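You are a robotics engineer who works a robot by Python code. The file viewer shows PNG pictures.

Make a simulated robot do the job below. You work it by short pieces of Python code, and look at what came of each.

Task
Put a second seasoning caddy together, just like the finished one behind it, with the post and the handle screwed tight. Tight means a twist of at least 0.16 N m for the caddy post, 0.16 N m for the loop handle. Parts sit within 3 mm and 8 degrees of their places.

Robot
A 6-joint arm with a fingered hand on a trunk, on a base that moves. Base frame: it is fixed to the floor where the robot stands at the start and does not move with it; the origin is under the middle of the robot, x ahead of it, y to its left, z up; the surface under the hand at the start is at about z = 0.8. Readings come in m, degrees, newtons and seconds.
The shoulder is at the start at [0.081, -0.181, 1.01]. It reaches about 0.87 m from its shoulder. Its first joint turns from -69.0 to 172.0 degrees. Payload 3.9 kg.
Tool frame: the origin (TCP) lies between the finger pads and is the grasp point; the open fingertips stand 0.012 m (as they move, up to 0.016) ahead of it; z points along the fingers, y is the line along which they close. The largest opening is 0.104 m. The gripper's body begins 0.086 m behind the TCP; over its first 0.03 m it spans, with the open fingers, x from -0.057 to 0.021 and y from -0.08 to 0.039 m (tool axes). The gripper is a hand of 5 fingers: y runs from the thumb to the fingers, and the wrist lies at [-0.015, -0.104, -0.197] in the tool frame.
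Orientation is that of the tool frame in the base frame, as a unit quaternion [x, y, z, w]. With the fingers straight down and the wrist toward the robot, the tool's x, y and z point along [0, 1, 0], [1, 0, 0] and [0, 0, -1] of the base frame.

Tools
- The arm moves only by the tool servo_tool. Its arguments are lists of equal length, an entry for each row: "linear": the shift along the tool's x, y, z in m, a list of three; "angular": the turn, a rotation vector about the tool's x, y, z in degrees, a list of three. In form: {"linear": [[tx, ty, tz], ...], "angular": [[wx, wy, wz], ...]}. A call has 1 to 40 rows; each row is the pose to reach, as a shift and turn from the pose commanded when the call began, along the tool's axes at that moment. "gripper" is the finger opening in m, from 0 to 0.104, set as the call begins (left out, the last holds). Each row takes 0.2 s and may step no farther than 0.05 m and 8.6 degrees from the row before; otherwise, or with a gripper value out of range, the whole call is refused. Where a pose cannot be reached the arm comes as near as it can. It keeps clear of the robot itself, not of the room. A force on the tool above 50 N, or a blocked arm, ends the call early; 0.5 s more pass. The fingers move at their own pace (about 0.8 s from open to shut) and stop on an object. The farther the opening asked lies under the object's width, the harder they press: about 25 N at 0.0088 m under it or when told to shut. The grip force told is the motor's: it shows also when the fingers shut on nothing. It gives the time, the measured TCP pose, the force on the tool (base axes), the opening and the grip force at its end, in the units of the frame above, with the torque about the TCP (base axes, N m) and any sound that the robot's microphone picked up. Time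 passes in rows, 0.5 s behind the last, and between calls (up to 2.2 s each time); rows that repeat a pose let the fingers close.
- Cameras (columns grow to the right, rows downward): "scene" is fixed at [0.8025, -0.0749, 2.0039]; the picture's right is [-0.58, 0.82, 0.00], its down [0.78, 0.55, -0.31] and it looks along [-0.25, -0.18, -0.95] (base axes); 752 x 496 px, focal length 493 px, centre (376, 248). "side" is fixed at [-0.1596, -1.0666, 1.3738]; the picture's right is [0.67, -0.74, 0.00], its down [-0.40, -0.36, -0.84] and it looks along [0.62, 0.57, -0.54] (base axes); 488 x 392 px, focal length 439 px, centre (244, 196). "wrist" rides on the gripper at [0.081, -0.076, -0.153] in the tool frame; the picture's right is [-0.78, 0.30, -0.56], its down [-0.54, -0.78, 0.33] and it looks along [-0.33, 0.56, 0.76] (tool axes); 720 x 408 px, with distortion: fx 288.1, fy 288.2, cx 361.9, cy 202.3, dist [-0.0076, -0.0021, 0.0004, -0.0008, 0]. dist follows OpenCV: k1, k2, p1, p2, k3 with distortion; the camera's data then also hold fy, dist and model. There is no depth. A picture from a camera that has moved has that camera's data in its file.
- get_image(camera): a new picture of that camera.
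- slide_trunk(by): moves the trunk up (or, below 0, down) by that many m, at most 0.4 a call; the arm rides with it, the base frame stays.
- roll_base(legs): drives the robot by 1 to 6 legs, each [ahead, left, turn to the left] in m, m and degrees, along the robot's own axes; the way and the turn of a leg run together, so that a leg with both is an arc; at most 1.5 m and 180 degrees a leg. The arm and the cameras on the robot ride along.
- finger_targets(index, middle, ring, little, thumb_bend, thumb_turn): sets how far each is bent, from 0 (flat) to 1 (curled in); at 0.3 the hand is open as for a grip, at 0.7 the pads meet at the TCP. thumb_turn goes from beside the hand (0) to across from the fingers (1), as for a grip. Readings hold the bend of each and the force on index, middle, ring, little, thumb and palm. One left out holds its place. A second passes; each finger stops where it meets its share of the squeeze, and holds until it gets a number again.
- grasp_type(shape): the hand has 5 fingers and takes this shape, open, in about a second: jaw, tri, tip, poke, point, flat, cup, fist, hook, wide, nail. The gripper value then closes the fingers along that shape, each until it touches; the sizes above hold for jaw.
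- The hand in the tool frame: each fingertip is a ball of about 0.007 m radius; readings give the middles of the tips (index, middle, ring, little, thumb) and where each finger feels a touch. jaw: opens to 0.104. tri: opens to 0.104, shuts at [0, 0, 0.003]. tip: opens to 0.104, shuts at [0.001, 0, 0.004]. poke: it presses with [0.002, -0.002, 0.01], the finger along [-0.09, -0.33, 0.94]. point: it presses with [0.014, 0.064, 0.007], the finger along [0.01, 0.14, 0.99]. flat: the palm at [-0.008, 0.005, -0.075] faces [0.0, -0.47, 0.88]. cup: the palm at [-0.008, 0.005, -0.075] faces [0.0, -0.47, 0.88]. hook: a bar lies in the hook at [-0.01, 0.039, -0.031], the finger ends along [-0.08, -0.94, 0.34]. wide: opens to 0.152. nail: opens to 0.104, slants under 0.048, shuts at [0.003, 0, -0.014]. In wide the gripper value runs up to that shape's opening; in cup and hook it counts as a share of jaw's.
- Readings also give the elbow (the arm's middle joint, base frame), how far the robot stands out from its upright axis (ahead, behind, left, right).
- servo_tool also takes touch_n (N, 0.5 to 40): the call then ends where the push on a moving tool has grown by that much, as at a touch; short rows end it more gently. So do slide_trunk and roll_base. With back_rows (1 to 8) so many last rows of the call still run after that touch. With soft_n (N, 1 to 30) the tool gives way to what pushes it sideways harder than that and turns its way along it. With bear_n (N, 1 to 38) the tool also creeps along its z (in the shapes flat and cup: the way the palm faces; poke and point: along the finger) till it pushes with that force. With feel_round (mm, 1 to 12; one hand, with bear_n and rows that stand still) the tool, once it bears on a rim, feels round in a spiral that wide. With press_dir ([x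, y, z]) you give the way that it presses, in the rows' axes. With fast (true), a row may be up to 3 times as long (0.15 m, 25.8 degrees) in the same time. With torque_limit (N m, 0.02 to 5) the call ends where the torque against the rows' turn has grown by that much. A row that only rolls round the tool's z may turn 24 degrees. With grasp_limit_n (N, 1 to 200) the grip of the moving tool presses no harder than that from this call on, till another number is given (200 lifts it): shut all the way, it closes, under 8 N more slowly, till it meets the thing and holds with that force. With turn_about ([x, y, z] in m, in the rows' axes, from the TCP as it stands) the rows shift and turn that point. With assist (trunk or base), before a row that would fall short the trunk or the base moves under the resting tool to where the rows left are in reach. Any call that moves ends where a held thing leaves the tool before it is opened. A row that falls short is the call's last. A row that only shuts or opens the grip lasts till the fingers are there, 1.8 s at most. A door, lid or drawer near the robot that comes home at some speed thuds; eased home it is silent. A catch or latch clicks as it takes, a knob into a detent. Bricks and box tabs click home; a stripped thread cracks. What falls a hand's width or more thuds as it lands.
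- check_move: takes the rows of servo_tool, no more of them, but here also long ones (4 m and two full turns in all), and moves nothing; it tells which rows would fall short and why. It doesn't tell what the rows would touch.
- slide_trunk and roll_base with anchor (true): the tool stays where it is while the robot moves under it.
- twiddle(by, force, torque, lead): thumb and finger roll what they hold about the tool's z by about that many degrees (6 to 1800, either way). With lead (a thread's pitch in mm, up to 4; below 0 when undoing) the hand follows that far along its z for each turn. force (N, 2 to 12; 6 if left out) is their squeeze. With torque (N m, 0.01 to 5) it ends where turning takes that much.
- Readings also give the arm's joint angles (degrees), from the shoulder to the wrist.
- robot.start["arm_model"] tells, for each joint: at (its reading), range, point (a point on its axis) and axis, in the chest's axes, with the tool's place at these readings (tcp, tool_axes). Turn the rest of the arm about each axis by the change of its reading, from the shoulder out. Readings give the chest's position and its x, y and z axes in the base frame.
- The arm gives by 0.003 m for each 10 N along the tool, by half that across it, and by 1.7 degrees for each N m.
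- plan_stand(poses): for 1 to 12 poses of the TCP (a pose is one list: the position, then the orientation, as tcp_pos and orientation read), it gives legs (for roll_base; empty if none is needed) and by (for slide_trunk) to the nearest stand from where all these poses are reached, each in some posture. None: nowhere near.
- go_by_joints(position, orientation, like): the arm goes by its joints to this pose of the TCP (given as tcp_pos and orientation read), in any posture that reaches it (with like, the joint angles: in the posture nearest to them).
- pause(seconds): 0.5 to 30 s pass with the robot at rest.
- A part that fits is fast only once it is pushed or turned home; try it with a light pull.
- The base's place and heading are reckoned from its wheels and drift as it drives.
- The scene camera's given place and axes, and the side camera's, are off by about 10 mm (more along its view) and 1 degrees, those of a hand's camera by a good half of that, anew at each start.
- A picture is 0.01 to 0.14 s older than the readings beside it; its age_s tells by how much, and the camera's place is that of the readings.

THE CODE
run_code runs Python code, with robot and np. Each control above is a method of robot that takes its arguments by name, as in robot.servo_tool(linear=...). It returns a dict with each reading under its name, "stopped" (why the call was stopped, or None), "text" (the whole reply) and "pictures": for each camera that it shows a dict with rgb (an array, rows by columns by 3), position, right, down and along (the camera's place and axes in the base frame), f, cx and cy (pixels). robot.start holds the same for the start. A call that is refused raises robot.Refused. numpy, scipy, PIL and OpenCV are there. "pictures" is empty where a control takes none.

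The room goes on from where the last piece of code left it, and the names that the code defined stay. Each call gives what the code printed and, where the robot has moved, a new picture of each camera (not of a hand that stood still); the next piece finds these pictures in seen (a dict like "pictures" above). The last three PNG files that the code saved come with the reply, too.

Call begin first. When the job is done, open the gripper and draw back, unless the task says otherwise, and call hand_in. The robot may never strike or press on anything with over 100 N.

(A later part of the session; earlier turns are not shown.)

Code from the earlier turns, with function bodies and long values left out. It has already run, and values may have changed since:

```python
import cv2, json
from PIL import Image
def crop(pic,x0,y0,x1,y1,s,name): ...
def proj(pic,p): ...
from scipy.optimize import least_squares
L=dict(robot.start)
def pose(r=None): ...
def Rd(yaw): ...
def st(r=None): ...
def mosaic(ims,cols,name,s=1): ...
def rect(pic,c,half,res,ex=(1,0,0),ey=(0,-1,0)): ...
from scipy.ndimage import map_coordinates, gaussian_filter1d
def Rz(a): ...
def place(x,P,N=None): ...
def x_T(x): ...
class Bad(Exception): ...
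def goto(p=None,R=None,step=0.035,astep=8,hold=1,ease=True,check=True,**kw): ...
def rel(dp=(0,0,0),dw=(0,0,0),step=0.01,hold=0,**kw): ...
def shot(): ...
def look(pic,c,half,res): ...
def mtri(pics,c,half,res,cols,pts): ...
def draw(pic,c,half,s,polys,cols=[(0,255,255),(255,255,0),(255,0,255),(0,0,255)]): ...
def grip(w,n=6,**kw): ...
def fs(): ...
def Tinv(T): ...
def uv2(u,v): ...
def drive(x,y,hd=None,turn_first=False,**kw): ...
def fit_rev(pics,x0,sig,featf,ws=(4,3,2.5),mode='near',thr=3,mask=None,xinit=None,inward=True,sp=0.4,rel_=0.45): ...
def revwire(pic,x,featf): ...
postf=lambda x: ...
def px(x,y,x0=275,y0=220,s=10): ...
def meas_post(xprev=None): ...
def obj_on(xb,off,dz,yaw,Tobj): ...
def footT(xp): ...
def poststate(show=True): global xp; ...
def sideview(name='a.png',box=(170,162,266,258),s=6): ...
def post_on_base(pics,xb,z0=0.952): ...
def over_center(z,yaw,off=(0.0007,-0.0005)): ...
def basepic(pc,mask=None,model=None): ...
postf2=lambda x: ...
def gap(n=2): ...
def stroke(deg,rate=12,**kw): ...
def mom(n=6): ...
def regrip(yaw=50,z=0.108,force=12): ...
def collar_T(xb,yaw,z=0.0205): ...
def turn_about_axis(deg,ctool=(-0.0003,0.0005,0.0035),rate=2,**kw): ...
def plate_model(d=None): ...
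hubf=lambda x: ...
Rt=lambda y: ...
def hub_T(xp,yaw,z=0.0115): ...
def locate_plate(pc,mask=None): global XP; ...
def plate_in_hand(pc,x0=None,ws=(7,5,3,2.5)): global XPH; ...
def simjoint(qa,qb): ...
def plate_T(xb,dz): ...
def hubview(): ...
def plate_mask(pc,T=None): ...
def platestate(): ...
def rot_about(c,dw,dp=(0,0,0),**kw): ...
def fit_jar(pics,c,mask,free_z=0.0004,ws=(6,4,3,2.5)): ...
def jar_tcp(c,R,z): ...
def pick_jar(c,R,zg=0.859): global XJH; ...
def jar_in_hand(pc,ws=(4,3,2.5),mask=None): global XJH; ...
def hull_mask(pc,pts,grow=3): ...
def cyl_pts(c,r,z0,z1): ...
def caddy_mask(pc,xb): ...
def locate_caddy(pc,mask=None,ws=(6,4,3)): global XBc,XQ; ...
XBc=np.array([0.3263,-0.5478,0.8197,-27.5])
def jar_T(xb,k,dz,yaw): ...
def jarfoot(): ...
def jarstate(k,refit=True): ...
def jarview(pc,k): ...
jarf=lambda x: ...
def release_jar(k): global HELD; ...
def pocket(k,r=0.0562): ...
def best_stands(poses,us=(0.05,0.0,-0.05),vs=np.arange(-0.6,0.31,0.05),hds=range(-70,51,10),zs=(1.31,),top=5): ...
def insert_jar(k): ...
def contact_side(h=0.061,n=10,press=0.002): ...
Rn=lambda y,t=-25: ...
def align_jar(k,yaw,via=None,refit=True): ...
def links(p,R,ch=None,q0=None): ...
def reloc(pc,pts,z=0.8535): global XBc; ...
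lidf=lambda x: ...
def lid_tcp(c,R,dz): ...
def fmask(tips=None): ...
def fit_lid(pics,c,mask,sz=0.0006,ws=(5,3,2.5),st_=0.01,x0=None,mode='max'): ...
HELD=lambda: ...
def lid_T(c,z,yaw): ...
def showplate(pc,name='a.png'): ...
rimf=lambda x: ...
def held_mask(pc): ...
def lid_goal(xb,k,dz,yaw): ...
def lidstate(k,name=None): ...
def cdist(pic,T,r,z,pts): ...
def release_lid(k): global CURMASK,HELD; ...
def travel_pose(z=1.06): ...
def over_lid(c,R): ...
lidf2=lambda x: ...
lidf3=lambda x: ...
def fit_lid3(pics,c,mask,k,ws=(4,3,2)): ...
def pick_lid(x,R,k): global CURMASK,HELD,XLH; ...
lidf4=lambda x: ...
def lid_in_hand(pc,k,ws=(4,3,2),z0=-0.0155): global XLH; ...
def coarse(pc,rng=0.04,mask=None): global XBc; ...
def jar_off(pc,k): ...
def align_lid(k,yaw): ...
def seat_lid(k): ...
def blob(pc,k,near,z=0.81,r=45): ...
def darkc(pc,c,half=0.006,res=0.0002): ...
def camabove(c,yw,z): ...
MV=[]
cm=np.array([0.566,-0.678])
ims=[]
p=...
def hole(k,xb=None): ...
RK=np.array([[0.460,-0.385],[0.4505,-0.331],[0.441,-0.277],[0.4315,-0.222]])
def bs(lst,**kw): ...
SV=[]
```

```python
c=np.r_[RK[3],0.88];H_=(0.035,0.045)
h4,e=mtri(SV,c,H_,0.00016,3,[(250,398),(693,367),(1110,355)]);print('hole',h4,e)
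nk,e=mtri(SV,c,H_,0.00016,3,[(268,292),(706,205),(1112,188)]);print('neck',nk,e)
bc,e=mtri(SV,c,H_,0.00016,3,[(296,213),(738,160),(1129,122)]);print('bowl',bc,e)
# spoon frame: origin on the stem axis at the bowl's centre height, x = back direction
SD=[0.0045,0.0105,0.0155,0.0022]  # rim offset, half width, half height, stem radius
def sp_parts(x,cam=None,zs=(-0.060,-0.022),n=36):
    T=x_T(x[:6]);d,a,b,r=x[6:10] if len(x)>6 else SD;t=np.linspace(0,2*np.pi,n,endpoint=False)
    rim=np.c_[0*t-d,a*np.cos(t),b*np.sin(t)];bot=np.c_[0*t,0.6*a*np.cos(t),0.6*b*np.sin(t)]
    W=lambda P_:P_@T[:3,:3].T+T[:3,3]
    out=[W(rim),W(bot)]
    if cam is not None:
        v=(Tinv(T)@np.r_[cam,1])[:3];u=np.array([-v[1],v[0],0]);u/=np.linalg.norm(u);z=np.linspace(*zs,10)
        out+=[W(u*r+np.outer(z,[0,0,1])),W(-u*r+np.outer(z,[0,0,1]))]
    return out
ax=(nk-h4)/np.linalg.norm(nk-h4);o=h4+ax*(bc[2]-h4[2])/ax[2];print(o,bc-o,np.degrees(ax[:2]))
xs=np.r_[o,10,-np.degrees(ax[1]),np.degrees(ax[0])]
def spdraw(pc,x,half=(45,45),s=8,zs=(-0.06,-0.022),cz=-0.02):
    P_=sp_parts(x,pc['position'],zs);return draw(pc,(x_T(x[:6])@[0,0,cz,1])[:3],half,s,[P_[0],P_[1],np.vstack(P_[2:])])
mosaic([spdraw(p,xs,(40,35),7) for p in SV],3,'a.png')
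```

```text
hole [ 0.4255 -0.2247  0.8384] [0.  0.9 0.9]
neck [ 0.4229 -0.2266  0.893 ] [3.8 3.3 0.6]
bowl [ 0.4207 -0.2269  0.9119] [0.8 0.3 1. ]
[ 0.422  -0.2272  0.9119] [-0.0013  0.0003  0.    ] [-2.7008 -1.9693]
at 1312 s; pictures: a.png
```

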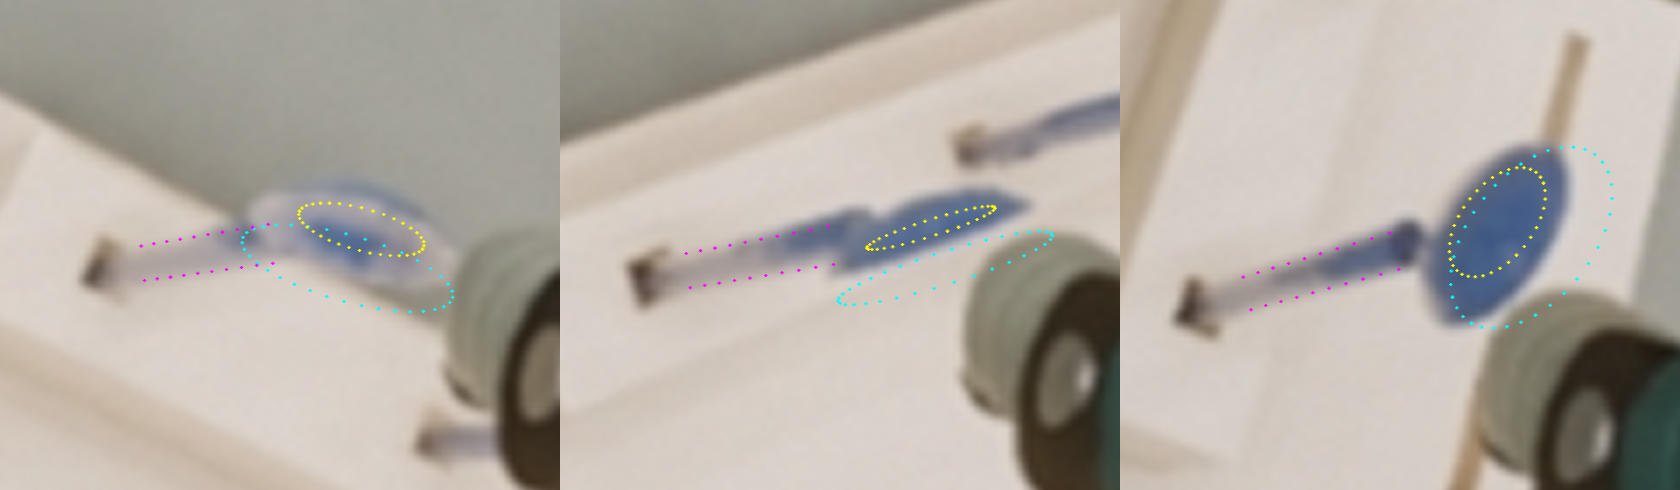

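```python
SD=[0.002,0.0105,0.0155,0.0022,0.002,0.6]  # rim offset, half width, half height, stem radius, bottom offset, bottom scale
def sp_pts(x,cam,zs,n=48):
    T=x_T(x[:6]);d,a,b,r,d2,s=x[6:12] if len(x)>6 else SD;t=np.linspace(0,2*np.pi,n,endpoint=False)
    rim=np.c_[0*t-d,a*np.cos(t),b*np.sin(t)];bot=np.c_[0*t+d2,s*a*np.cos(t),s*b*np.sin(t)]
    v=(Tinv(T)@np.r_[cam,1])[:3];u=np.array([-v[1],v[0],0]);u/=np.linalg.norm(u);z=np.linspace(*zs,16)
    P_=np.vstack([rim,bot,u*r+np.outer(z,[0,0,1]),-u*r+np.outer(z,[0,0,1])]);return P_@T[:3,:3].T+T[:3,3]
def sp_sil(pc,x,zs):
    uv=proj(pc,sp_pts(x,pc['position'],zs));h=cv2.convexHull(uv[:96].astype(np.float32),returnPoints=False)[:,0];q=uv[h]
    t=np.roll(q,-1,0)-np.roll(q,1,0);nn=np.c_[t[:,1],-t[:,0]];nn/=np.linalg.norm(nn,axis=1,keepdims=True);nn*=np.sign(np.sum(nn*(q-q.mean(0)),1))[:,None]
    nk=proj(pc,(x_T(x[:6])@[0,0,-0.017,1])[:3])[0];keep=np.linalg.norm(q-nk,axis=1)>5.5
    d=uv[111]-uv[96];m=np.array([d[1],-d[0]]);m/=np.linalg.norm(m);m*=np.sign(m@(uv[100]-uv[116]))
    inside=np.array([cv2.pointPolygonTest(q.astype(np.float32),(float(a),float(b)),True)>-2 for a,b in uv[96:]])
    return np.r_[h[keep],np.arange(96,128)[~inside]],np.vstack([nn[keep],np.r_[[m]*16,[-m]*16][~inside]]),uv
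def edges2(im,uv,n,w,thr,mask):
    s=np.arange(-w-1,w+1.01,0.25);t=np.c_[-n[:,1],n[:,0]];im=im.astype(np.float32);prof=0
    for k in(-0.7,0,0.7):
        Q=(uv+t*k)[:,None,:]+s[None,:,None]*n[:,None,:];prof=prof+cv2.remap(im,Q[...,0].astype(np.float32),Q[...,1].astype(np.float32),cv2.INTER_CUBIC)/3
    g=np.linalg.norm(gaussian_filter1d(prof,2,axis=1,order=1,mode='nearest')*4,axis=2);ok=(uv>w+2).all(1)&(uv<[716-w,404-w]).all(1)
    if mask is not None:ok&=~mask[np.clip(uv[:,1].astype(int),0,407),np.clip(uv[:,0].astype(int),0,719)]
    off=np.zeros(len(uv))
    for i in np.where(ok)[0]:
        gi=g[i];pk=np.where((gi[1:-1]>gi[:-2])&(gi[1:-1]>=gi[2:])&(gi[1:-1]>thr))[0]+1;pk=pk[(pk>3)&(pk<len(s)-4)]
        if len(pk)==0:ok[i]=False;continue
        pk=pk[gi[pk]>0.35*gi[pk].max()];j=pk[np.argmin(np.abs(s[pk]))]
        off[i]=s[j]+0.125*(gi[j-1]-gi[j+1])/(gi[j-1]-2*gi[j]+gi[j+1])
    return uv+off[:,None]*n,ok
def fit_sp(pics,x0,sig,zs=(-0.062,-0.022),ws=(4,3,2,1.5),mask=None,thr=2.5):
    x0=np.array(x0,float);x=x0.copy();sig=np.array(sig,float)
    for w in ws:
        obs=[]
        for pc in pics:
            idx,n,uv=sp_sil(pc,x,zs);e,ok=edges2(pc['rgb'],uv[idx],n,w,thr,mask);obs.append((idx[ok],n[ok],e[ok]))
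        c=max(0.5,w/3)
        def f(xx):
            r=np.concatenate([np.sum((proj(pc,sp_pts(xx,pc['position'],zs))[i]-e)*n,1) for pc,(i,n,e) in zip(pics,obs)])
            return np.r_[np.sign(r)*c*np.sqrt(np.log1p((r/c)**2))/0.6,(xx-x0)/sig]
        s=least_squares(f,x,x_scale=sig);x=s.x
    return x,round(np.median(np.abs(s.fun[:-len(x)]))*0.6,2),len(s.fun)-len(x)
def spdraw(pc,x,half=(45,45),s=8,zs=(-0.062,-0.022),cz=-0.02):
    idx,n,uv=sp_sil(pc,x,zs);return draw(pc,(x_T(x[:6])@[0,0,cz,1])[:3],half,s,[sp_pts(x,pc['position'],zs)[idx]])
x0=np.r_[bc+[0.002,0,0],10,xs[4]*0.8,xs[5]*0.7,SD]
x,m,n=fit_sp(SV,x0,[.003,.003,.003,8,3,3,.001,.002,.002,.0005,.001,.1],mask=fmask());print(x.round(4),m,n)
mosaic([spdraw(p,x,(40,35),7) for p in SV],3,'a.png');xs=x
```

```text
[ 0.4236 -0.2263  0.9108  7.3119  0.6549 -0.7904  0.003   0.0107  0.0134  0.0022  0.0011  0.4965] 0.19 203
at 1312 s; pictures: a.png
```

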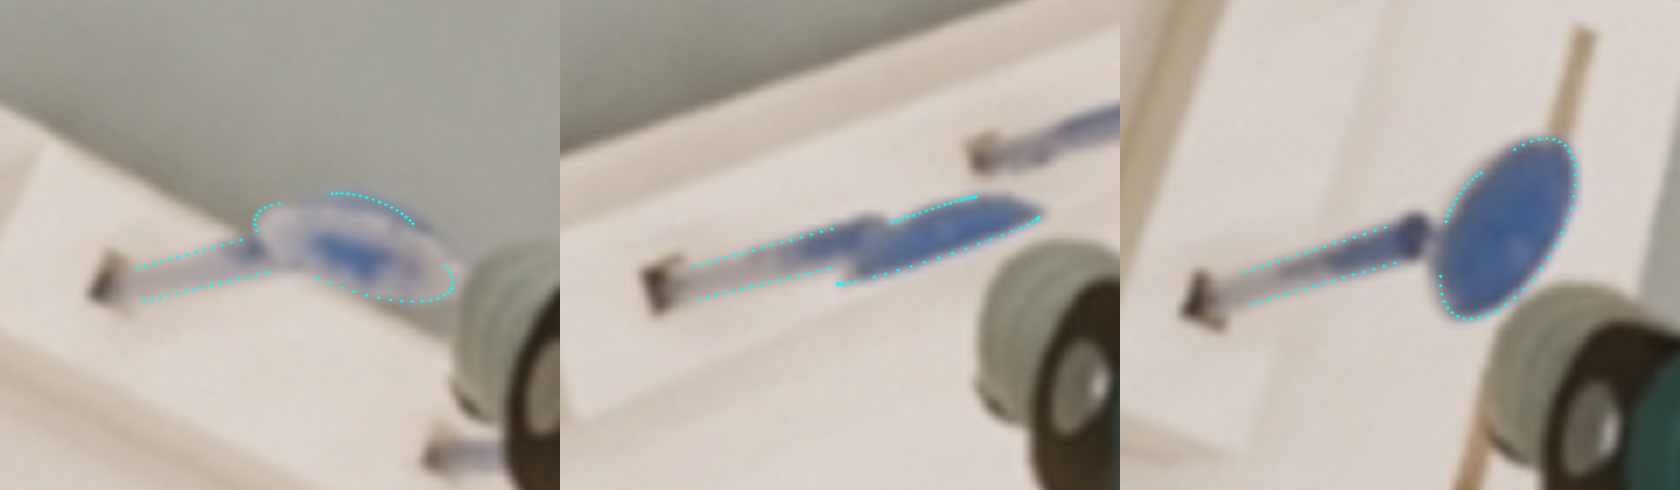

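```python
SD=[0.003,0.0107,0.014,0.0022,0.0012,0.52]
ZB=0.911
def sp_tcp(x,R,dz=0):return (x_T(x[:6])@[-0.0007,0,dz,1])[:3]-R@[0.0004,0,0.0035]
def refit_sp(pc,x,mask=None,syaw=6,**kw):
    return fit_sp([pc],np.r_[x[:6]],[.003,.003,.0003,syaw,1,1],mask=fmask() if mask is None else mask,**kw)
xs=np.r_[xs[:6]];R=Rd(8)
goto(sp_tcp(xs,R,0.06),R,step=0.02,astep=7);goto(sp_tcp(xs,R,0.028),R,step=0.01,touch_n=2)
pc=shot();xs,m,n=refit_sp(pc,xs);print(xs,m,n);a=spdraw(pc,xs,(45,45),6)
goto(sp_tcp(xs,R,0.0),R,step=0.005,touch_n=1.5)
pc=shot();xs,m,n=refit_sp(pc,xs);print(xs,m,n,(sp_tcp(xs,R)-pc['T'][:3,3])*1000);b=spdraw(pc,xs,(45,45),6);mosaic([a,b],2,'a.png');fs()
```

```text
[ 0.4247 -0.2266  0.9109 13.0509  0.3943 -0.808 ] 0.17 69
[ 0.4243 -0.2266  0.9109 11.7966  0.3274 -1.0823] 0.17 72 [-0.0965 -1.3918  0.038 ]
w 0.031 g 0.0 ff [0.1, 0.1, 0.1, 0.0, 0.0, 0.1] tips [[1.1, 22.3, 3.5], [-9.6, -4.5, -47.1], [0.0, -22.2, 3.4]] F [-0.3, 0.5, 0.6] M [0.02, -0.02, -0.02]
at 1319 s; pictures: scene, wrist, side, a.png
```

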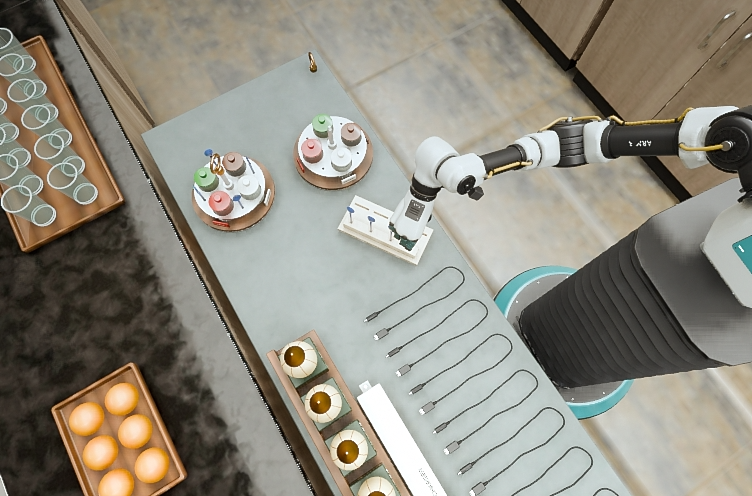

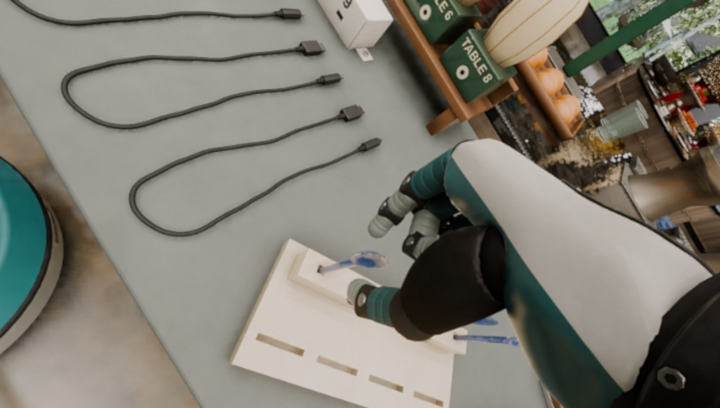

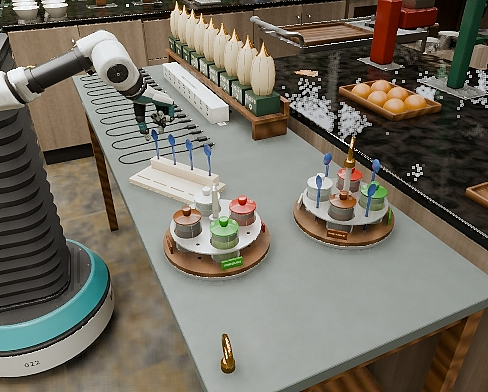

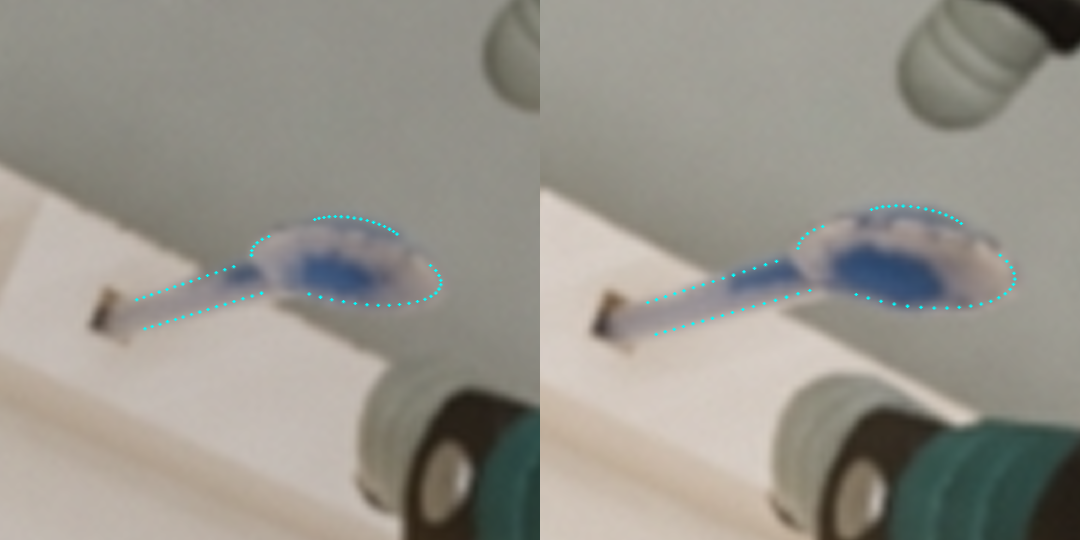

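```python
rel(sp_tcp(xs,R)-pc['T'][:3,3]+[0.0005,0.0005,0],(0,0,2),hold=1)
grip(0.014,n=4);grip(0.0,n=9,grasp_limit_n=5);fs();print(np.array(L['fingertips'])*1000)
pc=shot();crop(pc,300,200,420,300,8,'a.png');st()
```

```text
w 0.0023 g 5.5 ff [4.7, 0.0, 0.0, 0.0, 4.3, 0.0] tips [[1.0, 7.6, 4.5], [-8.4, -1.9, -57.2], [-0.5, -9.1, 3.1]] F [0.7, -0.3, -0.4] M [-0.02, 0.0, 0.01]
[[  1.    7.6   4.5]
 [ -8.4  -1.9 -57.2]
 [-24.4  -6.  -64.3]
 [-36.7  -5.2 -69.2]
 [ -0.5  -9.1   3.1]]
p [ 0.4236 -0.2283  0.9133] yaw 10.0 z [-0.     0.003 -1.   ] F [0.7, -0.3, -0.4] M [-0.02, 0.0, 0.01] w 0.0023 g 5.5 q [17.8, 37.1, 0.0, 91.8, 59.8, -79.1, -37.0]
at 1325 s; pictures: scene, wrist, side, a.png
```

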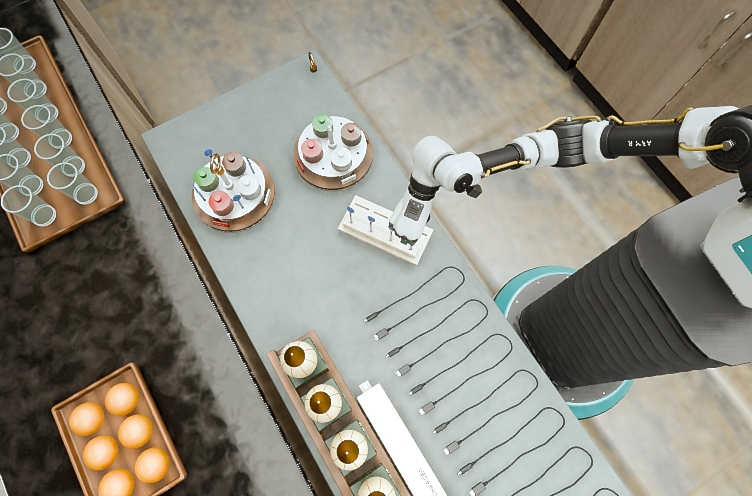

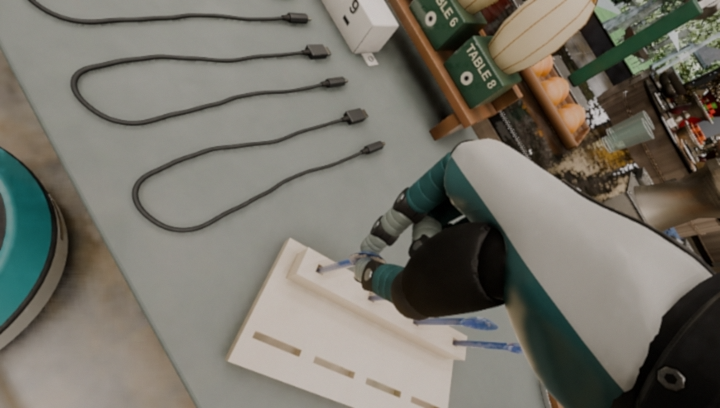

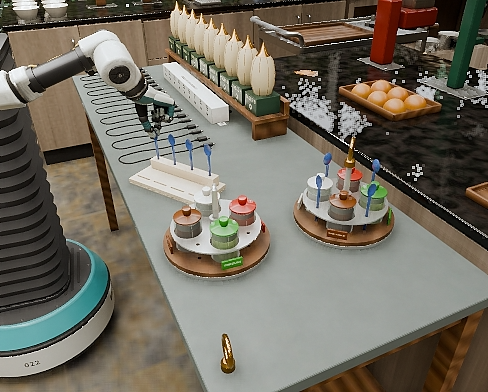

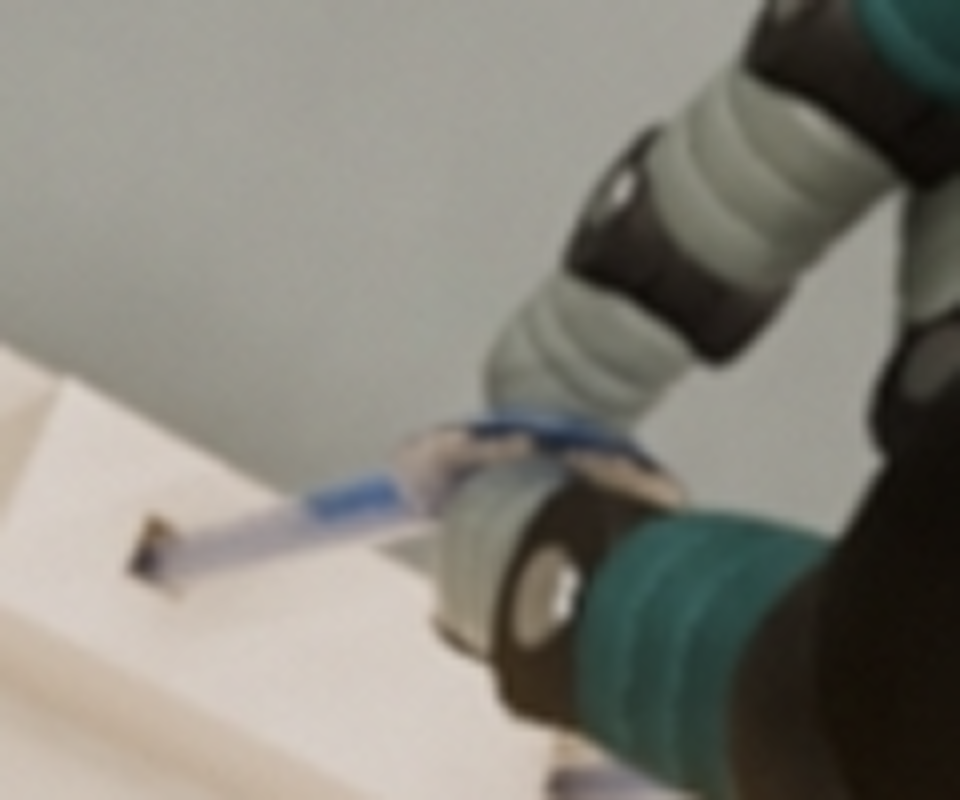

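```python
def spin(deg,ctool=(0.0003,-0.0002,0.0035),rate=5):
    r=turn_about_axis(-deg,ctool,rate=rate,touch_n=3);return r
ims=[]
for d in (-33,-33,-34):
    r=spin(d);st();fs();pc=shot();ims.append(cv2.resize(pc['rgb'][200:300,300:420],None,fx=4,fy=4,interpolation=cv2.INTER_CUBIC))
    if r['stopped']:break
mosaic(ims,3,'a.png')
```

```text
p [ 0.4255 -0.2274  0.9137] yaw -23.3 z [ 0.002  0.004 -1.   ] F [-1.4, 0.3, 0.2] M [0.01, 0.01, 0.0] w 0.0023 g 5.0 q [10.7, 31.6, 0.0, 101.8, 33.3, -73.2, -0.1]
w 0.0023 g 5.0 ff [4.5, 0.0, 0.0, 0.0, 4.4, 0.0] tips [[1.0, 7.6, 4.5], [-8.4, -1.9, -57.2], [-0.5, -9.1, 3.1]] F [-1.4, 0.3, 0.2] M [0.01, 0.01, 0.0]
p [ 0.4251 -0.2275  0.9139] yaw -56.4 z [ 0.01   0.003 -1.   ] F [0.2, -0.3, 0.2] M [0.01, 0.02, -0.02] w 0.0023 g 5.2 q [12.1, 19.4, 0.0, 101.7, 2.7, -79.8, 28.7]
w 0.0023 g 5.2 ff [4.3, 0.0, 0.0, 0.0, 4.5, 0.0] tips [[1.0, 7.6, 4.5], [-8.4, -1.9, -57.2], [-0.5, -9.1, 3.1]] F [0.2, -0.3, 0.2] M [0.01, 0.02, -0.02]
p [ 0.4233 -0.2265  0.9151] yaw -89.9 z [ 0.006 -0.004 -1.   ] F [0.5, 0.5, 0.0] M [0.0, -0.01, -0.02] w 0.0023 g 5.4 q [18.7, 9.1, 0.0, 92.4, -22.5, -89.7, 54.8]
w 0.0023 g 5.4 ff [4.5, 0.0, 0.1, 0.1, 4.3, 0.1] tips [[1.0, 7.6, 4.5], [-8.4, -1.9, -57.2], [-0.5, -9.1, 3.1]] F [0.5, 0.5, 0.0] M [0.0, -0.01, -0.02]
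at 1330 s; pictures: scene, wrist, side, a.png
```

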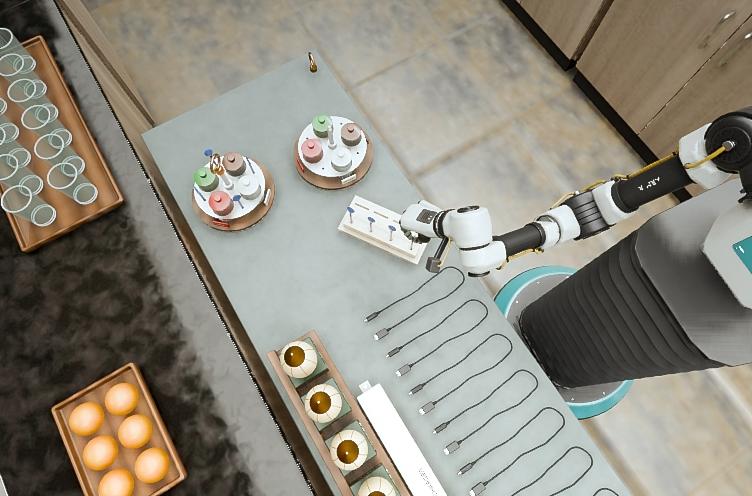

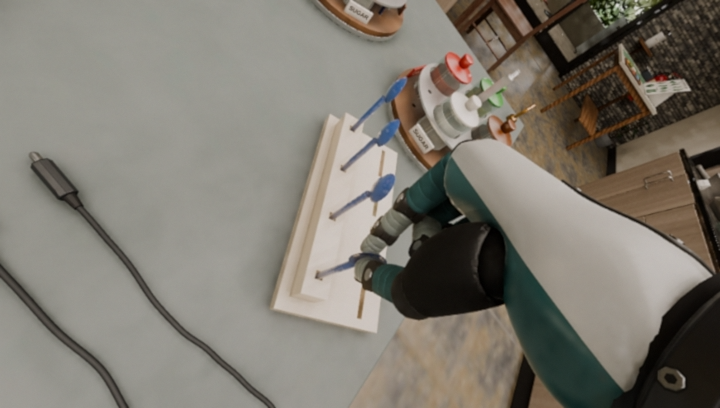

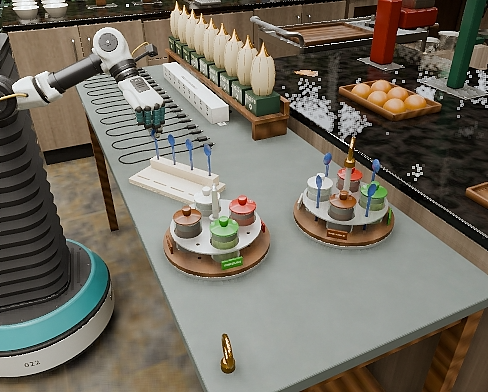

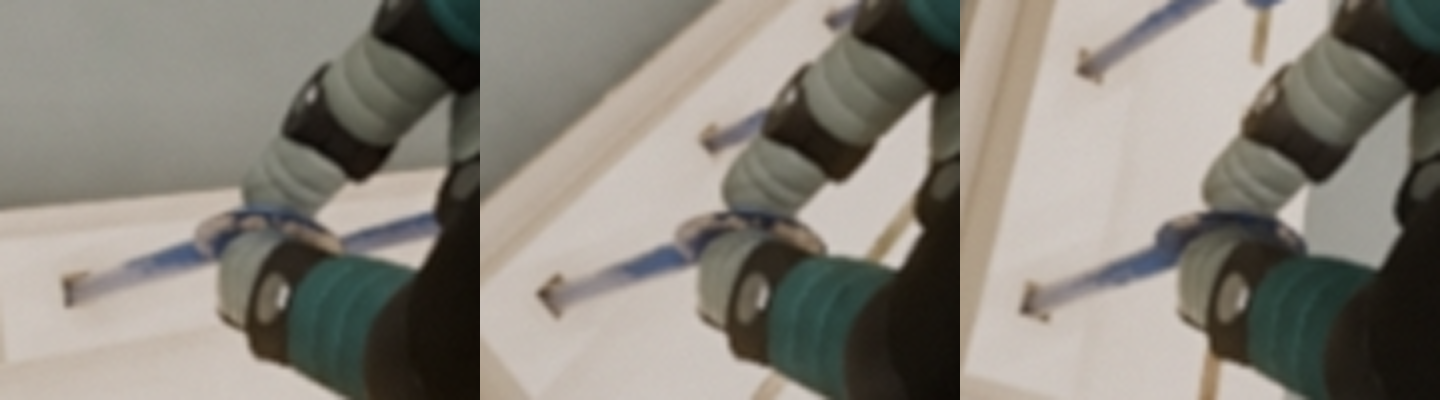

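```python
grip(0.028,n=5);pc=shot();x4,m,n=refit_sp(pc,np.r_[0.4245,-0.226,0.911,-90,0,0],syaw=15);print(x4,m,n);a=spdraw(pc,x4,(45,45),6)
rel([0,0,0.05],step=0.008,touch_n=2)
d=np.array([np.cos(np.radians(-80)),np.sin(np.radians(-80)),0])*0.055
SP={4:x4}
def over_sp(x,yaw,extra=None):
    R=Rd(yaw);x=np.array(x,float)
    goto(sp_tcp(x,R,0.055),R,step=0.02,astep=7);pa=shot();goto(sp_tcp(x,R,0.028),R,step=0.01,touch_n=2)
    pb=shot();x,m,n=fit_sp([pa,pb],x,[.005,.005,.0003,8,1.5,1.5],mask=fmask(),ws=(7,5,3,2,1.5));print(x,m,n);return x,spdraw(pb,x,(45,45),6)
x2,b=over_sp(np.r_[x4[:3]+2*d,10,0,0],10);mosaic([a,b],2,'a.png')
```

```text
[  0.4222  -0.2251   0.911  -82.9408  -0.7062   0.1406] 0.19 70
[ 0.4424 -0.3327  0.911  14.1965 -2.5064 -3.2719] 0.34 136
at 1341 s; pictures: scene, wrist, side, a.png
```

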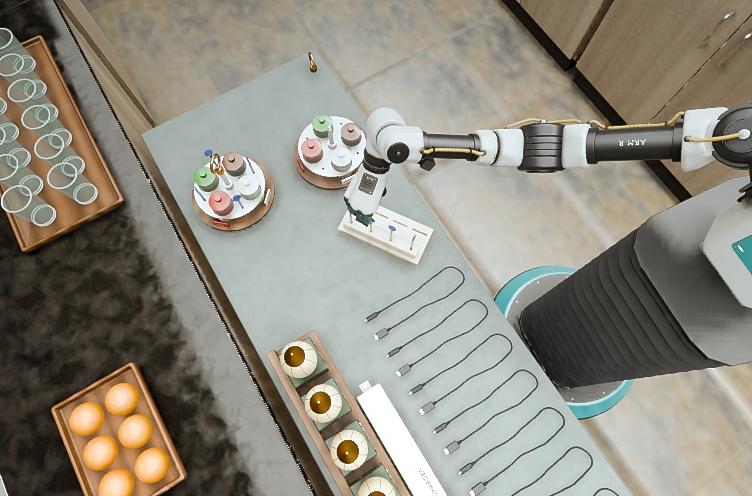

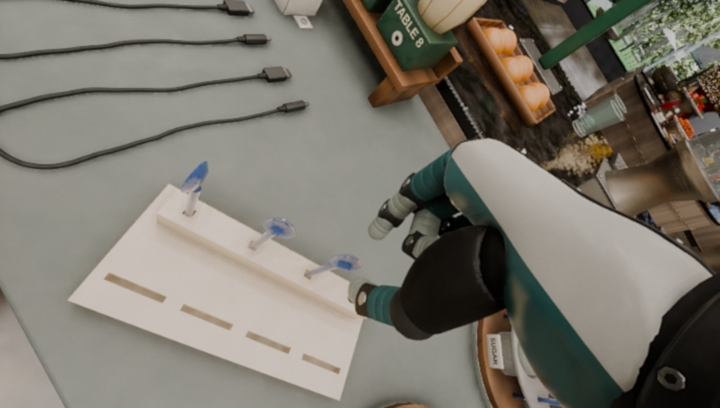

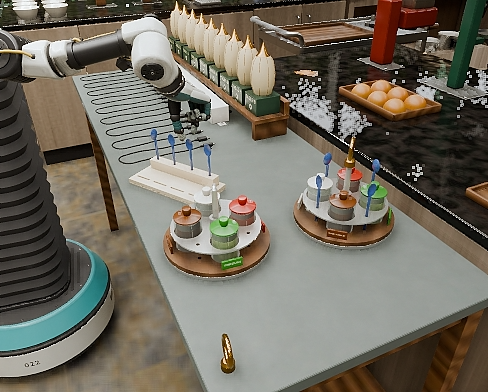

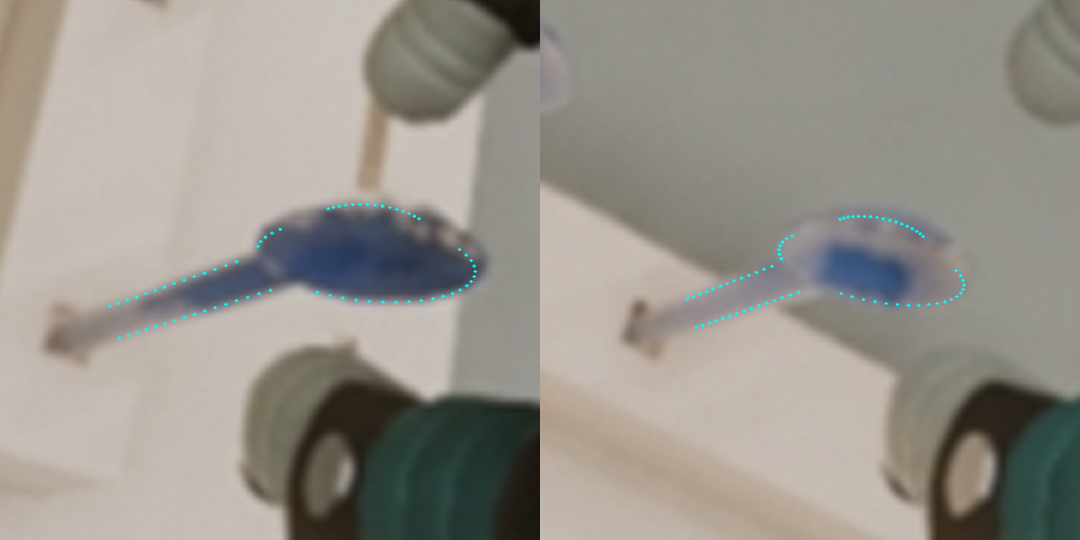

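```python
SD=[0.003,0.011,0.015,0.0022,0.0012,0.55]
for yw in (10,-40,-90):print(links(np.r_[x2[:2],0.915],Rd(yw))[0])
def pinch_sp(x,yaw,force=5):
    R=Rd(yaw);x=np.array(x,float)
    r=goto(sp_tcp(x,R,0.0),R,step=0.005,touch_n=1.5)
    if r['stopped']:raise Bad('touched')
    for i in range(3):
        pc=shot();x,m,n=refit_sp(pc,x);e=sp_tcp(x,R)-pc['T'][:3,3];print(x,m,n,(e*1000).round(2))
        if np.linalg.norm(e)<0.001 or i==2:break
        rel(e,hold=1)
    a=spdraw(pc,x,(45,45),6);XS=Tinv(pc['T'])@x_T(x)
    grip(0.014,n=4);grip(0.0,n=9,grasp_limit_n=force);fs();pc=shot()
    mosaic([a,draw(pc,(x_T(x)@[0,0,-0.02,1])[:3],(45,45),6,[])],2,'a.png');return x,XS
x2[2]=0.9115;x2,XS=pinch_sp(x2,10)
```

```text
[ 45.  33.   0.  49.  56. -80. -62.]
[ 27.  29.   0.  76.  25. -68.   3.]
[ 33.  17.   0.  67. -15. -78.  54.]
[ 0.4427 -0.3326  0.9115 15.0925 -2.7218 -3.4064] 0.22 72 [ 0.91  0.35 -0.  ]
w 0.0023 g 4.9 ff [4.6, 0.0, 0.1, 0.0, 4.5, 0.0] tips [[1.1, 8.2, 4.5], [-8.8, -2.8, -55.7], [-0.4, -7.0, 2.6]] F [-0.5, 0.7, -0.3] M [-0.02, 0.03, -0.01]
at 1347 s; pictures: scene, wrist, side, a.png
```

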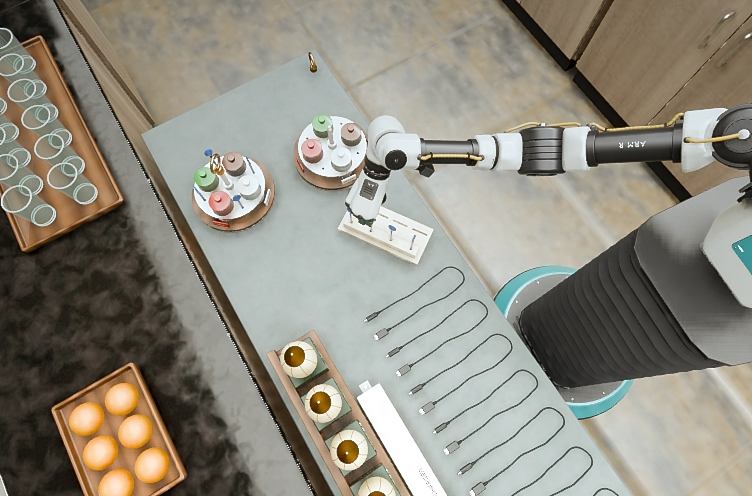

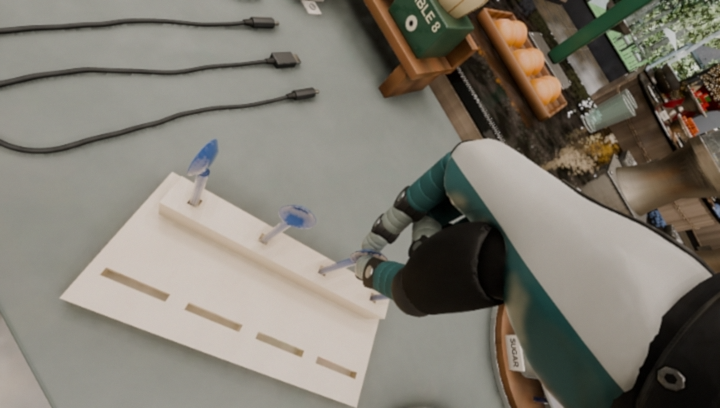

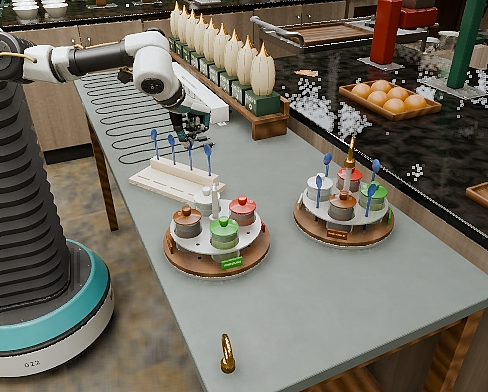

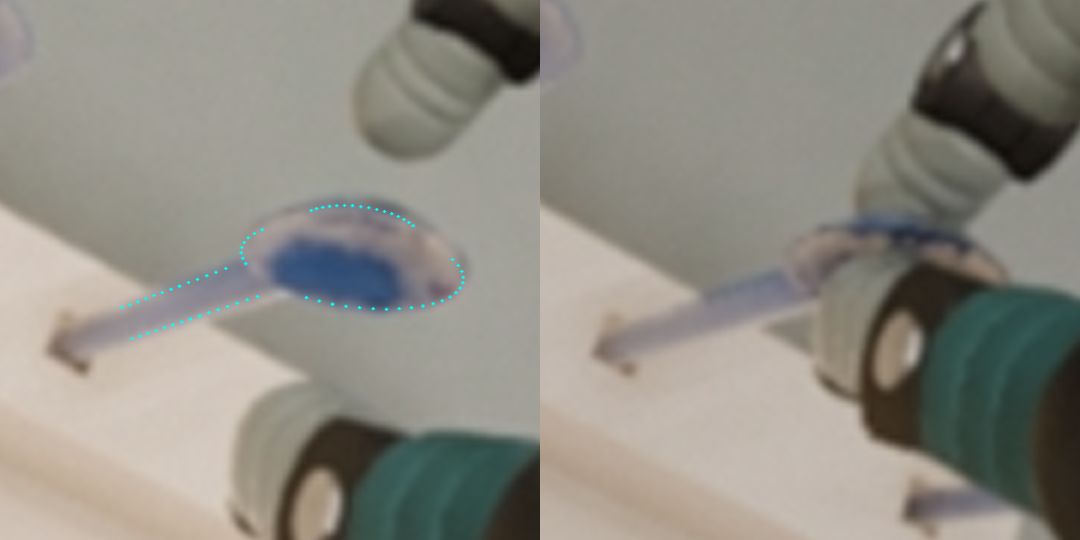

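```python
hb=(x_T(x2)@[0,0,-0.072,1])[:3];rel(np.r_[(hb-x2[:3])[:2]*0.7,0],step=0.001,hold=1);st()
ims=[]
for d_ in (-33,-33,-36):
    r=spin(d_);st();pc=shot();ims.append(cv2.resize(pc['rgb'][200:300,300:420],None,fx=4,fy=4,interpolation=cv2.INTER_CUBIC))
    if r['stopped']:break
mosaic(ims,3,'b.png')
if not r['stopped']:
    p=pose()[0];grip(0.028,n=5);pc=shot();x2,m,n=refit_sp(pc,np.r_[p[:2],0.9115,-90,0,0],syaw=15);print(x2,m,n);Image.fromarray(spdraw(pc,x2,(45,45),6)).save('a.png');SP[2]=x2
    rel([0,0,0.05],step=0.008,touch_n=2)
```

```text
p [ 0.4465 -0.3357  0.9156] yaw 10.1 z [ 0.002 -0.001 -1.   ] F [0.3, -0.7, -0.4] M [0.02, 0.03, 0.01] w 0.0024 g 5.5 q [45.2, 33.3, 0.0, 49.6, 55.3, -80.1, -61.3]
p [ 0.4431 -0.3352  0.9139] yaw -23.2 z [-0.002 -0.004 -1.   ] F [-0.1, -0.5, -0.3] M [0.02, 0.02, 0.03] w 0.0024 g 4.9 q [29.9, 32.3, 0.0, 72.5, 38.7, -68.7, -17.0]
p [ 0.4434 -0.3353  0.9144] yaw -56.3 z [-0.003 -0.005 -1.   ] F [0.3, 1.0, 0.3] M [0.0, 0.0, -0.01] w 0.0027 g 5.3 q [27.6, 24.8, 0.0, 76.3, 9.1, -69.7, 21.1]
p [ 0.4419 -0.3353  0.9156] yaw -91.9 z [-0.01   0.004 -1.   ] F [0.7, -0.7, -0.4] M [-0.03, -0.01, 0.0] w 0.0028 g 4.9 q [34.4, 16.5, 0.0, 65.6, -16.6, -79.2, 55.1]
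[  0.4436  -0.3357   0.9115 -88.8001   1.8288   1.0986] 0.18 73
at 1359 s; pictures: scene, wrist, side, b.png, a.png
```

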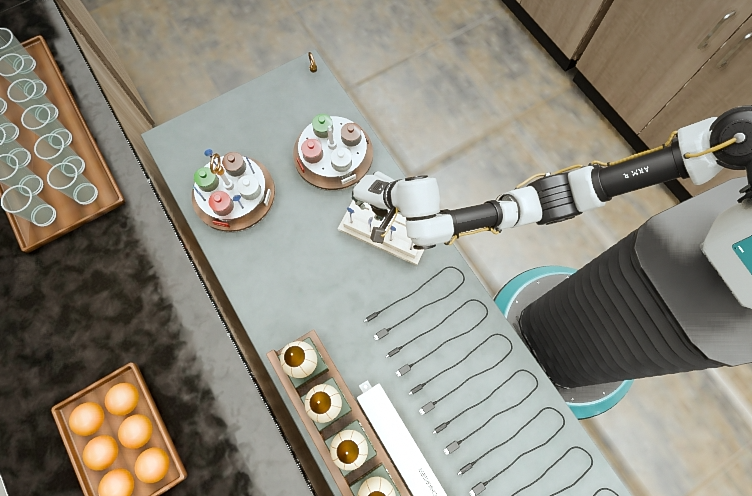

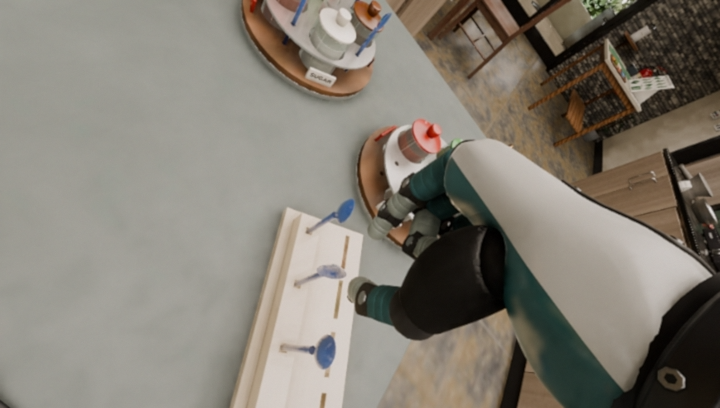

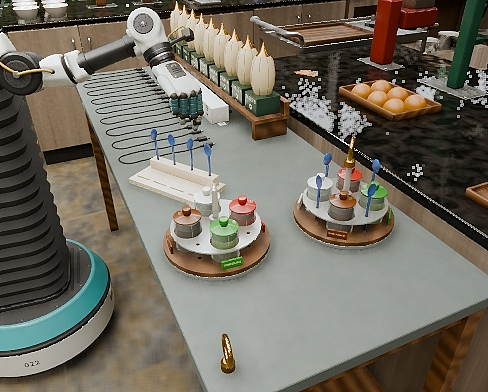

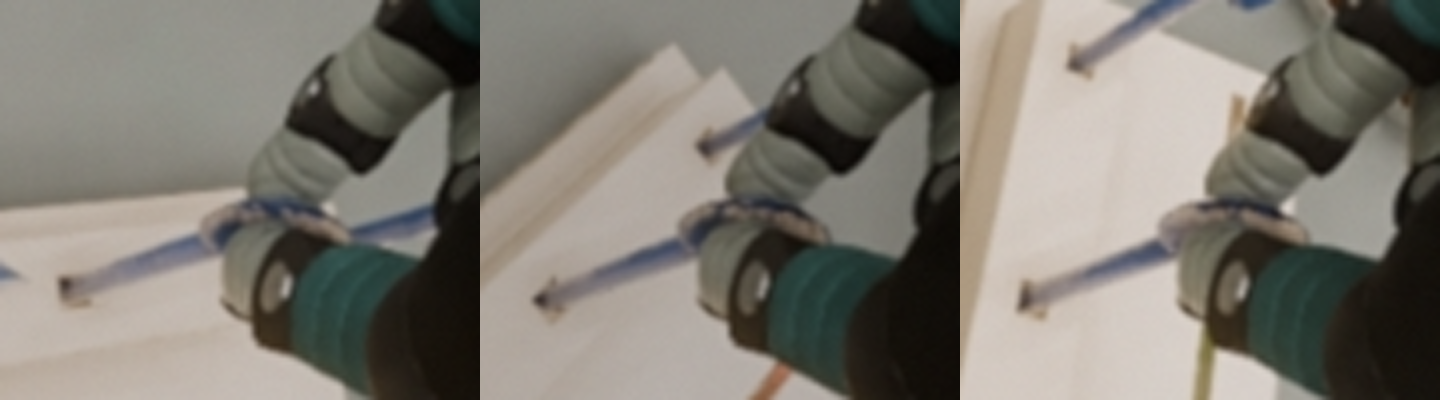

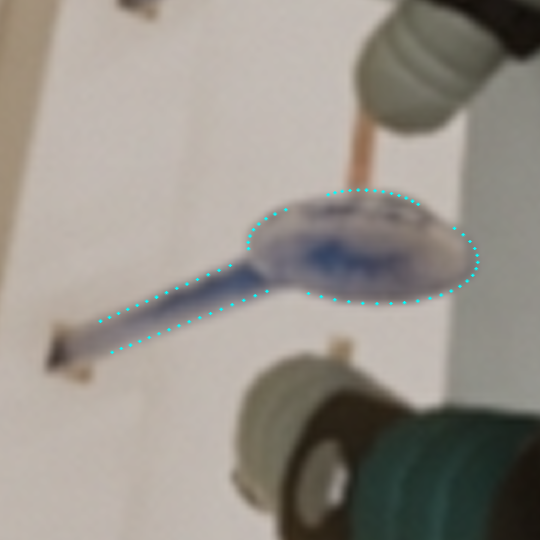

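```python
x3,b=over_sp(np.r_[(SP[2][:2]+SP[4][:2])/2,0.9115,10,0,0],10);Image.fromarray(b).save('b.png')
x3,XS=pinch_sp(x3,10,force=6)
def upright(x):
    hb=(x_T(x)@[0,0,-0.072,1])[:3];dd=np.r_[(hb-x[:3])[:2]*0.85,0];print('shift',dd*1000)
    if np.linalg.norm(dd)>0.001:rel(dd,step=0.001,hold=1)
upright(x3);fs()
r=rel([0,0,0.045],step=0.003,touch_n=3);fs();st()
if not r['stopped']:
    rel([0,0,0.03],step=0.008,hold=1);pc=shot();crop(pc,260,200,420,320,7,'c.png')
```

```text
[ 0.4319 -0.2805  0.9115 14.339  -1.0901 -2.9303] 0.36 139
[ 0.4323 -0.2814  0.9115 18.7198 -0.9251 -3.5727] 0.22 72 [-1.39  0.16  1.22]
[ 0.4322 -0.2809  0.9115 14.1126 -0.8126 -2.0425] 0.19 73 [ 0.74 -0.42  0.96]
[ 0.4328 -0.2807  0.9115 13.2769 -0.473  -1.7566] 0.17 73 [ 0.01  0.16 -2.31]
w 0.0006 g 6.0 ff [5.5, 0.1, 0.1, 0.1, 5.1, 0.0] tips [[0.9, 5.6, 3.9], [-7.5, -1.6, -59.0], [-0.1, -8.5, 2.9]] F [0.4, -0.4, 0.3] M [-0.01, -0.01, -0.03]
shift [ 1.876  -0.5052  0.    ]
w 0.0005 g 5.5 ff [5.3, 0.0, 0.0, 0.1, 5.3, 0.0] tips [[0.9, 5.6, 3.9], [-7.5, -1.6, -59.0], [-0.1, -8.5, 2.9]] F [-0.7, -0.3, 0.5] M [-0.02, 0.0, -0.01]
w 0.0005 g 6.3 ff [5.3, 0.1, 0.1, 0.0, 5.3, 0.1] tips [[0.9, 5.6, 3.9], [-7.5, -1.6, -59.0], [-0.1, -8.5, 2.9]] F [0.2, 0.3, -0.6] M [0.01, 0.0, 0.02]
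p [ 0.4338 -0.2823  0.9617] yaw 10.0 z [ 0.002 -0.007 -1.   ] F [0.2, 0.3, -0.6] M [0.01, 0.0, 0.02] w 0.0005 g 6.3 q [30.4, 38.1, 0.0, 80.4, 60.7, -85.1, -42.5]
at 1378 s; pictures: scene, wrist, side, b.png, a.png, c.png
```

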